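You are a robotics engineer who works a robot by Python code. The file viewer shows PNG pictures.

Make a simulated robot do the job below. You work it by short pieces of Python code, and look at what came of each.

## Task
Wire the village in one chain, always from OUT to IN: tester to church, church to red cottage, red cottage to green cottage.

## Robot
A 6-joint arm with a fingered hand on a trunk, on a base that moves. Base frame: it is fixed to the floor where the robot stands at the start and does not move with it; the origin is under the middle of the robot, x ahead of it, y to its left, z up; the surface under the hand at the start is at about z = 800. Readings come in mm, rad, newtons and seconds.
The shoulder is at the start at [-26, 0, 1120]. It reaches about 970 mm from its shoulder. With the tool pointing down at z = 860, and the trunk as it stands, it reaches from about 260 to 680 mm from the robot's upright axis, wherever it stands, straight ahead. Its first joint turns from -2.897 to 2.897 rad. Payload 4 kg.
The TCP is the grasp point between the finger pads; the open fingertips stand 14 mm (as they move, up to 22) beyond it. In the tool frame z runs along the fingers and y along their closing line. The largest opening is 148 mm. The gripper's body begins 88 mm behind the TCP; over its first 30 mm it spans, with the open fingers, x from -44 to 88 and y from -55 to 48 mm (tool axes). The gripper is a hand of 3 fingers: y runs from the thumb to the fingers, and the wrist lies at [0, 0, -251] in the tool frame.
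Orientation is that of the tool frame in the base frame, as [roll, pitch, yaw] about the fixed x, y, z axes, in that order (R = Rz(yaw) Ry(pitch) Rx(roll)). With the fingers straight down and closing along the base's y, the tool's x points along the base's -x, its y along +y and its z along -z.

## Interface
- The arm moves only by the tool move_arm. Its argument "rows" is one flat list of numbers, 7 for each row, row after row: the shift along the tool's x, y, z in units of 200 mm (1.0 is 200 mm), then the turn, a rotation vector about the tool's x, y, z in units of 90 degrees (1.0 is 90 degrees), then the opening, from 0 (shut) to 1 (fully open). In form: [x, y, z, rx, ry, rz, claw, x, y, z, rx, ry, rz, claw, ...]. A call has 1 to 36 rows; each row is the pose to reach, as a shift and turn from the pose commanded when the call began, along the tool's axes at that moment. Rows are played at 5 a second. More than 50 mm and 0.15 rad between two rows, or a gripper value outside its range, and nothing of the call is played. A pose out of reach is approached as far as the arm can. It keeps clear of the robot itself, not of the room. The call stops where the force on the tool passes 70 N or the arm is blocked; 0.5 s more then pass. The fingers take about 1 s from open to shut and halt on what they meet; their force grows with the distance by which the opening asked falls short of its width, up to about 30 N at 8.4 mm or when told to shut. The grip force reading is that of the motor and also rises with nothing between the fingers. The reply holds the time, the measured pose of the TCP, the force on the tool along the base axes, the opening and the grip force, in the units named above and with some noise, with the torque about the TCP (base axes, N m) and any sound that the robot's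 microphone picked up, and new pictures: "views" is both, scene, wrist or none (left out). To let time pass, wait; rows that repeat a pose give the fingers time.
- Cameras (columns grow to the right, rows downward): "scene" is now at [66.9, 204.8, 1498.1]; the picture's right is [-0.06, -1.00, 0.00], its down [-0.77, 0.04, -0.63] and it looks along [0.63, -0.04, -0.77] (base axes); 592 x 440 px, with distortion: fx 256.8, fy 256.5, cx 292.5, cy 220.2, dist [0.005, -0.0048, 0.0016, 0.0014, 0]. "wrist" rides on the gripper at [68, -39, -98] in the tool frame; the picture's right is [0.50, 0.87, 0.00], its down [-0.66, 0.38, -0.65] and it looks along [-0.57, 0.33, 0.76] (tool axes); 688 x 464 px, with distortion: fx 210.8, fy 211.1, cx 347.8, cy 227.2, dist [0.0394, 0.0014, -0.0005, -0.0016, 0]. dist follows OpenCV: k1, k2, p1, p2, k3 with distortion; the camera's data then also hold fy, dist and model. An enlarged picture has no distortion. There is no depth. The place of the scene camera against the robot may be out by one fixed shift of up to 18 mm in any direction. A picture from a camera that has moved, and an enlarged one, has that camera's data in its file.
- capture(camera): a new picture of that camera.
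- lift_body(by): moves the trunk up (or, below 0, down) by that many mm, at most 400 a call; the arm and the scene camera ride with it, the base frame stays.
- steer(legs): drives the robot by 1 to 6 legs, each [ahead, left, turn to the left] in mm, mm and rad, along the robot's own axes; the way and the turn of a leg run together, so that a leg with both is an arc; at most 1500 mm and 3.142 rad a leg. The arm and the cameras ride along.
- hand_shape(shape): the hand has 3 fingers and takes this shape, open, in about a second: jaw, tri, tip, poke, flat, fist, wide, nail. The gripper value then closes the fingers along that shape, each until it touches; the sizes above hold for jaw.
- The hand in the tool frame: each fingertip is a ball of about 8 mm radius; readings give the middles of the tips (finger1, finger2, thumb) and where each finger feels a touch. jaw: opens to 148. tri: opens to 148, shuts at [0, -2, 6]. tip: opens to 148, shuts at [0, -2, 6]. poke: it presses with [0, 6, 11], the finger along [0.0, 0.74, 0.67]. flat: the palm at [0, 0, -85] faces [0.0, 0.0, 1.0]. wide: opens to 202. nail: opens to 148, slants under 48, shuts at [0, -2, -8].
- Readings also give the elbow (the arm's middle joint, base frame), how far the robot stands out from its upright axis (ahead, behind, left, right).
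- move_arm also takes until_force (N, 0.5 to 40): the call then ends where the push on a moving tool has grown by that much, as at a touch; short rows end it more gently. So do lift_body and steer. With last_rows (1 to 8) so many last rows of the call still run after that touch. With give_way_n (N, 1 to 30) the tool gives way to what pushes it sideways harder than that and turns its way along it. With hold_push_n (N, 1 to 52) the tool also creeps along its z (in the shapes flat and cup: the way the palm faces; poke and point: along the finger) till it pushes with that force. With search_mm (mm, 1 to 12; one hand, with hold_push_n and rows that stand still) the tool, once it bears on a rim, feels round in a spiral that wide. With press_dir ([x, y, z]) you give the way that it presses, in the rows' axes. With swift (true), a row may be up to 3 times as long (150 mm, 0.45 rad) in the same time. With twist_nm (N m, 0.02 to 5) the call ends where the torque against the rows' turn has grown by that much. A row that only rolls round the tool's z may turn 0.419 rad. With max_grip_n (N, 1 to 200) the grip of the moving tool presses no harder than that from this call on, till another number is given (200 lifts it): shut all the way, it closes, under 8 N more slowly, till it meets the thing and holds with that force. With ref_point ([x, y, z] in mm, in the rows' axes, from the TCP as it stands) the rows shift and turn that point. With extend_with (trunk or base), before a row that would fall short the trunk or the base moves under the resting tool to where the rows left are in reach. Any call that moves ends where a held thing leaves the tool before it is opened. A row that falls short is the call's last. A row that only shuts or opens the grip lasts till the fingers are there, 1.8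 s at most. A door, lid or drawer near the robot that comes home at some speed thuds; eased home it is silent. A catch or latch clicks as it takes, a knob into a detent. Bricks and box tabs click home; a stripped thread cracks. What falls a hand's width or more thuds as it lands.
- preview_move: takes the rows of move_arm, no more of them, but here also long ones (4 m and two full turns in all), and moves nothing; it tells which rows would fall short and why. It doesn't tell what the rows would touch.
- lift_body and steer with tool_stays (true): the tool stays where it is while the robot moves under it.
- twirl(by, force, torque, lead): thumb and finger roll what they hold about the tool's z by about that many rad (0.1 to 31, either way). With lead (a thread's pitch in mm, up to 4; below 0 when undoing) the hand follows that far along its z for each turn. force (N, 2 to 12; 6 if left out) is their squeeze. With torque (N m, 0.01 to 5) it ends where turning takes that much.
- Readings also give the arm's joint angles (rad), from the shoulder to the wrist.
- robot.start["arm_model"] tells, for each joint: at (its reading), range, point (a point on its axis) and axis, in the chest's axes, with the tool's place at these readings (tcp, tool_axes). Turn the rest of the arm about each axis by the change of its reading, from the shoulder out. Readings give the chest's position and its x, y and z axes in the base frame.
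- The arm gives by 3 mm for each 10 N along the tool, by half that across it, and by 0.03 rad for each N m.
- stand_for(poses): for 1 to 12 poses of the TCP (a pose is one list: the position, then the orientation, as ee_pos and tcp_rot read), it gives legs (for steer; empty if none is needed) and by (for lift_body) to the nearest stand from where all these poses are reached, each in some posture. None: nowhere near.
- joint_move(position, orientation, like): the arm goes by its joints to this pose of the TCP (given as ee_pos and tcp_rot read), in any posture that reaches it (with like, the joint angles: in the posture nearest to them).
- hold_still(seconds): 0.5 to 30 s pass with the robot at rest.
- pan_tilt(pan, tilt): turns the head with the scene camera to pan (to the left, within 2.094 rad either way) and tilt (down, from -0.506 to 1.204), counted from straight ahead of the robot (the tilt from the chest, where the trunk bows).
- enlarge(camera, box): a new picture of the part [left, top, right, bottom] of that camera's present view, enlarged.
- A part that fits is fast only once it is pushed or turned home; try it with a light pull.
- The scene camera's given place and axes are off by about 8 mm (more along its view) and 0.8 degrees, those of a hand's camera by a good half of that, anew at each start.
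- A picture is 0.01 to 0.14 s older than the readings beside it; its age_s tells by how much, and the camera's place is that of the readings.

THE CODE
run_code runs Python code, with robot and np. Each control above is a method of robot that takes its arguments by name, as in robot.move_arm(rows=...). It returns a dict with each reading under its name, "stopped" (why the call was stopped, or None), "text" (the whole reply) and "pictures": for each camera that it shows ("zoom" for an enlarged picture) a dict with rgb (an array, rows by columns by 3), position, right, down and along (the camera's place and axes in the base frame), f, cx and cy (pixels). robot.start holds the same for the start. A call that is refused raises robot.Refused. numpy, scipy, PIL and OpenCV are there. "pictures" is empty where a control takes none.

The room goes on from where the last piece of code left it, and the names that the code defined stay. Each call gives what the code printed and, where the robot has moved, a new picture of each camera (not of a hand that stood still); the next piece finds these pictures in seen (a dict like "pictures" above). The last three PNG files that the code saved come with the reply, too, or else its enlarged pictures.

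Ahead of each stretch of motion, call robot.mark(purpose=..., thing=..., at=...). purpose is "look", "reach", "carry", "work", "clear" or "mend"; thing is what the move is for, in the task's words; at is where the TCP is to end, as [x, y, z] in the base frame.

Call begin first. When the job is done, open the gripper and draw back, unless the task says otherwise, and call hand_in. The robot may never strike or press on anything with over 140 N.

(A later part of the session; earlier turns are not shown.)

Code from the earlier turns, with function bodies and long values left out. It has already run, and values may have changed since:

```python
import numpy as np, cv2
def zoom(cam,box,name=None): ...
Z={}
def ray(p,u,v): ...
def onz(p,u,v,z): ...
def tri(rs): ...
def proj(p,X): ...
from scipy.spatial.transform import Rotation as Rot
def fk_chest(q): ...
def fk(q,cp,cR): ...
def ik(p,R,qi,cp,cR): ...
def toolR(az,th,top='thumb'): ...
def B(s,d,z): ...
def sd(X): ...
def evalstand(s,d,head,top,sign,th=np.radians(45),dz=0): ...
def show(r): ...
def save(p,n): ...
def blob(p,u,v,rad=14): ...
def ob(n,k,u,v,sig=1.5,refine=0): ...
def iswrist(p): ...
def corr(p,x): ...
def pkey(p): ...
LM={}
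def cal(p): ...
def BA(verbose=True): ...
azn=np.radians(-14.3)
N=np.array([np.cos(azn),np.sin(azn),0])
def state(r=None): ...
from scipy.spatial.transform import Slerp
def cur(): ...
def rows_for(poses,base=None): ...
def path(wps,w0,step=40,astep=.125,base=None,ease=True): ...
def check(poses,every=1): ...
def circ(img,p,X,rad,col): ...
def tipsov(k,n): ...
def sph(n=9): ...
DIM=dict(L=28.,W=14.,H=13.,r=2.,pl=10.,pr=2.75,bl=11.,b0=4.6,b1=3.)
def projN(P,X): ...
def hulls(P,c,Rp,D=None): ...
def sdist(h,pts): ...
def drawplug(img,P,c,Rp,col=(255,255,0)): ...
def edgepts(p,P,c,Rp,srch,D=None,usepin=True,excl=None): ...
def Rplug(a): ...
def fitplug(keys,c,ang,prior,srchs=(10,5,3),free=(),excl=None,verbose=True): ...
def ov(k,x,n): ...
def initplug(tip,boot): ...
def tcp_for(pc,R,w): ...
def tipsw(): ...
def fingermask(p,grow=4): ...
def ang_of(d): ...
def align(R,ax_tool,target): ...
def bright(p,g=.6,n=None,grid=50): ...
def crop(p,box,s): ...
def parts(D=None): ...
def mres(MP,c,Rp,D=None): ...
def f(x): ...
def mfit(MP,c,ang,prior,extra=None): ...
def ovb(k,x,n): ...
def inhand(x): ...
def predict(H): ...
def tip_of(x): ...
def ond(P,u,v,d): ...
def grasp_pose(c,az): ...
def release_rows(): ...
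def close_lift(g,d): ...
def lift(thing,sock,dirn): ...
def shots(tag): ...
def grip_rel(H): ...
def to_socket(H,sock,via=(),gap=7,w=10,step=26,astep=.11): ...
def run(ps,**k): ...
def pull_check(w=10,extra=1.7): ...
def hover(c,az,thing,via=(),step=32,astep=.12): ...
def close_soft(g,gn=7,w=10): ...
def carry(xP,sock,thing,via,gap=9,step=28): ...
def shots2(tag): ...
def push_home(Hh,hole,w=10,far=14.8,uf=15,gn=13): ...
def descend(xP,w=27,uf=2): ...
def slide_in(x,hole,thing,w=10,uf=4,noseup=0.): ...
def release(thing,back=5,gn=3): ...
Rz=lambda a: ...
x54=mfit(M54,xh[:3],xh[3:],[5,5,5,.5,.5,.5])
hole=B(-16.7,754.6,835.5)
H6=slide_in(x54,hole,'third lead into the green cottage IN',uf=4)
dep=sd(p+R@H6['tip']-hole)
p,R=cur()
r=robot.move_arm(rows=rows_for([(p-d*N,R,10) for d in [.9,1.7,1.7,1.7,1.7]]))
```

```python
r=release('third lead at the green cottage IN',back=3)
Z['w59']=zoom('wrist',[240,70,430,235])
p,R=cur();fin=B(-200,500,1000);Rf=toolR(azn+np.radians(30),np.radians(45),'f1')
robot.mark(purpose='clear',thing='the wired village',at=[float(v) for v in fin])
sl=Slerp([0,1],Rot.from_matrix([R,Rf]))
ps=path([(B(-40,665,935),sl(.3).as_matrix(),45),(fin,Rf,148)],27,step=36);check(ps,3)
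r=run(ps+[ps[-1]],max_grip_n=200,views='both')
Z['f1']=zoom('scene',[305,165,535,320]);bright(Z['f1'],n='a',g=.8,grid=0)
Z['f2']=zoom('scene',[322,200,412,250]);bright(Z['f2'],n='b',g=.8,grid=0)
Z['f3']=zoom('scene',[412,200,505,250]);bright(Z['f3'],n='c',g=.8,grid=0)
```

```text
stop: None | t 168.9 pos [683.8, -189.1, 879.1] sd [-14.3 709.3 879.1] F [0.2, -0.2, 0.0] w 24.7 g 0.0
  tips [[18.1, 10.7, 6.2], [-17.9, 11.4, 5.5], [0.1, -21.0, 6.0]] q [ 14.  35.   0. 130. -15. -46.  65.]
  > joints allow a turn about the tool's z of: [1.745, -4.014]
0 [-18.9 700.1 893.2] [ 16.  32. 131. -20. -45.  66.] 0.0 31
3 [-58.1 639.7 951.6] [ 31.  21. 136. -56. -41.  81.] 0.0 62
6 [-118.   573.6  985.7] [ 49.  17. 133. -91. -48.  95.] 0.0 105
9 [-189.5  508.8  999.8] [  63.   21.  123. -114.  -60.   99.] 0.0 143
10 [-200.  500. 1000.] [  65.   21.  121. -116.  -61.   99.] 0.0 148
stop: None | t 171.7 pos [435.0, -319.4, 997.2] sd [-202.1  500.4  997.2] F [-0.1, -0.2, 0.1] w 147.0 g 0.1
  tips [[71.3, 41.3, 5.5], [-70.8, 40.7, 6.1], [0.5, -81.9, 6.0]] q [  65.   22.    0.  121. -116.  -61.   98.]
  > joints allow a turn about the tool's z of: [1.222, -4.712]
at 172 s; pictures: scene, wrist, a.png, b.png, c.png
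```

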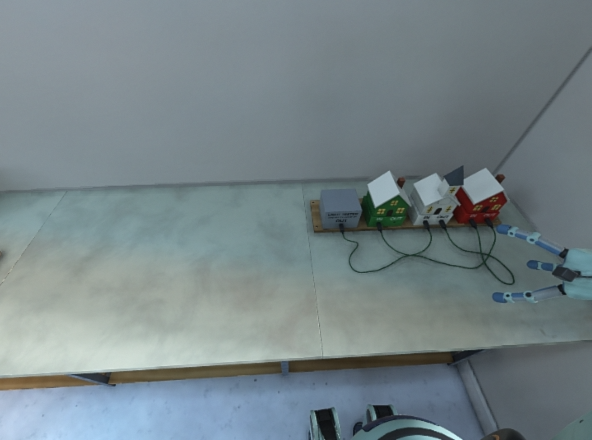

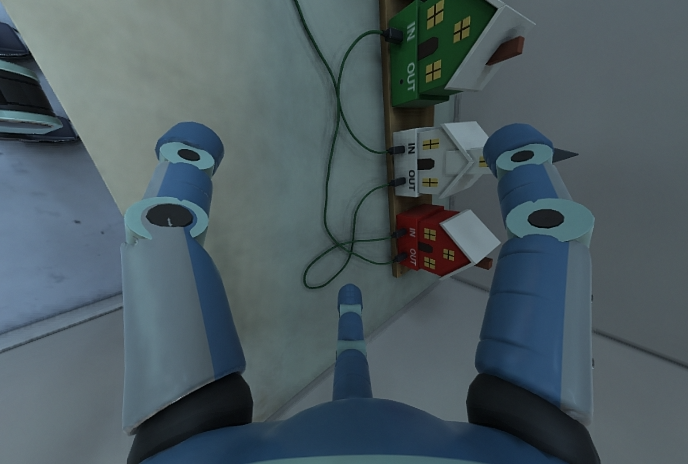

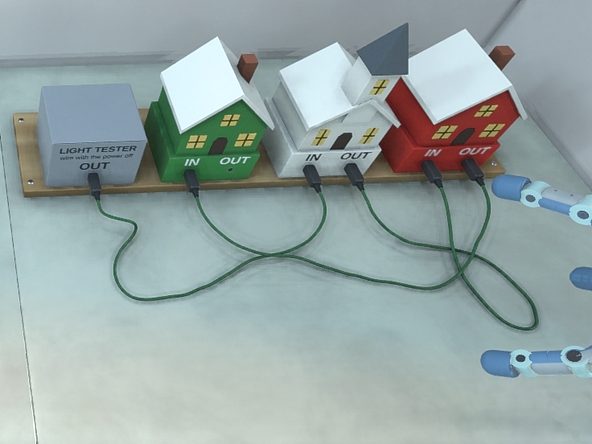

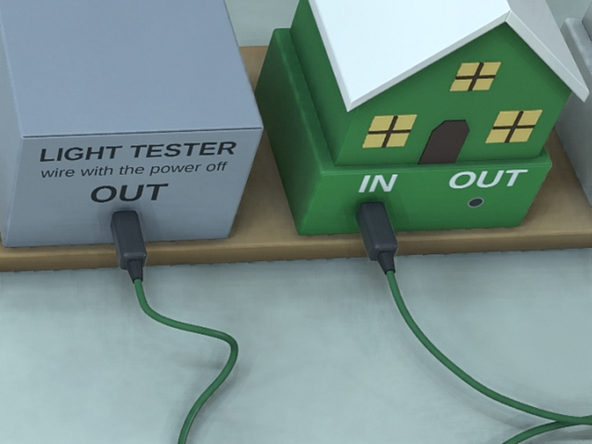

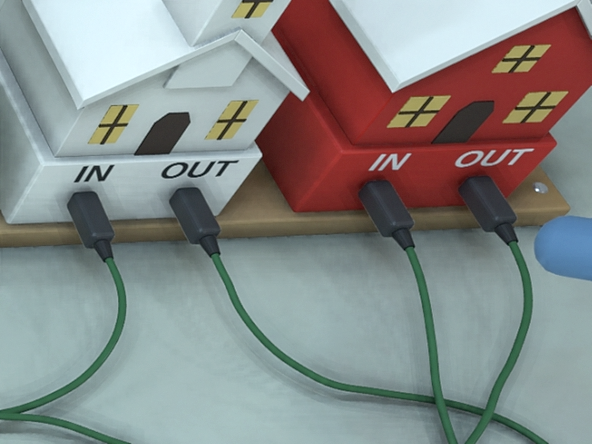

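```python
Z['f4']=zoom('wrist',[365,135,455,280])
for k,n,ss in(('f2','a',['tOUT','gIN']),('f3','b',['cIN','cOUT','rIN','rOUT']),('f4','c',['cIN','cOUT','rIN','rOUT'])):
    img=bright(Z[k],g=.8,grid=0)
    for s in ss:
        hs=hulls(cal(Z[k]),LM[s]-DIM['L']/2*N,Rplug([azn,0,0]))
        for h in(hs[0],hs[2]): cv2.polylines(img,[(h.points[h.vertices]*16).astype(np.int32)],True,(255,255,0),1,cv2.LINE_AA,4)
    save(img,n)
```

```text
at 172 s; pictures: a.png, b.png, c.png
```

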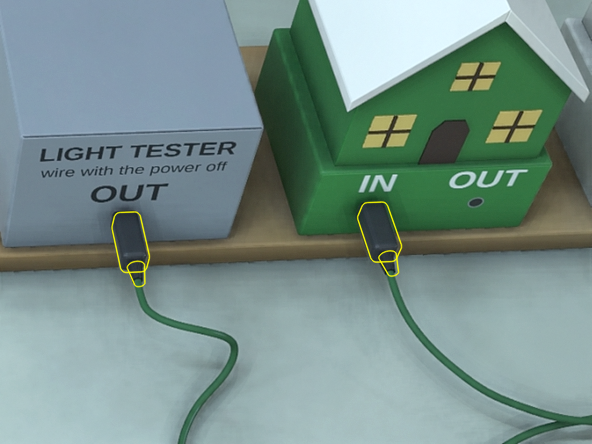

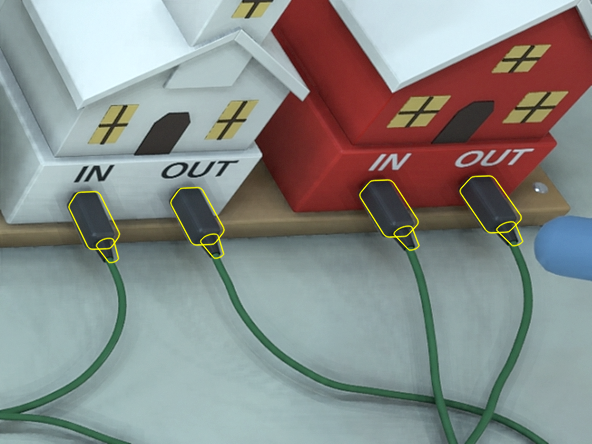

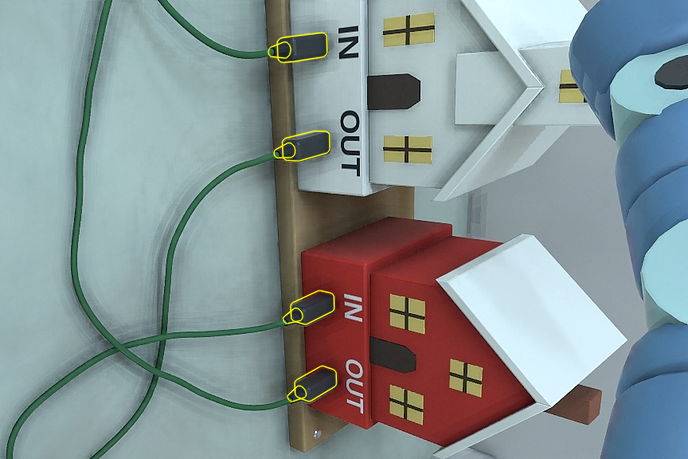

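Request:
hand_in()

```text
Handed in.
```

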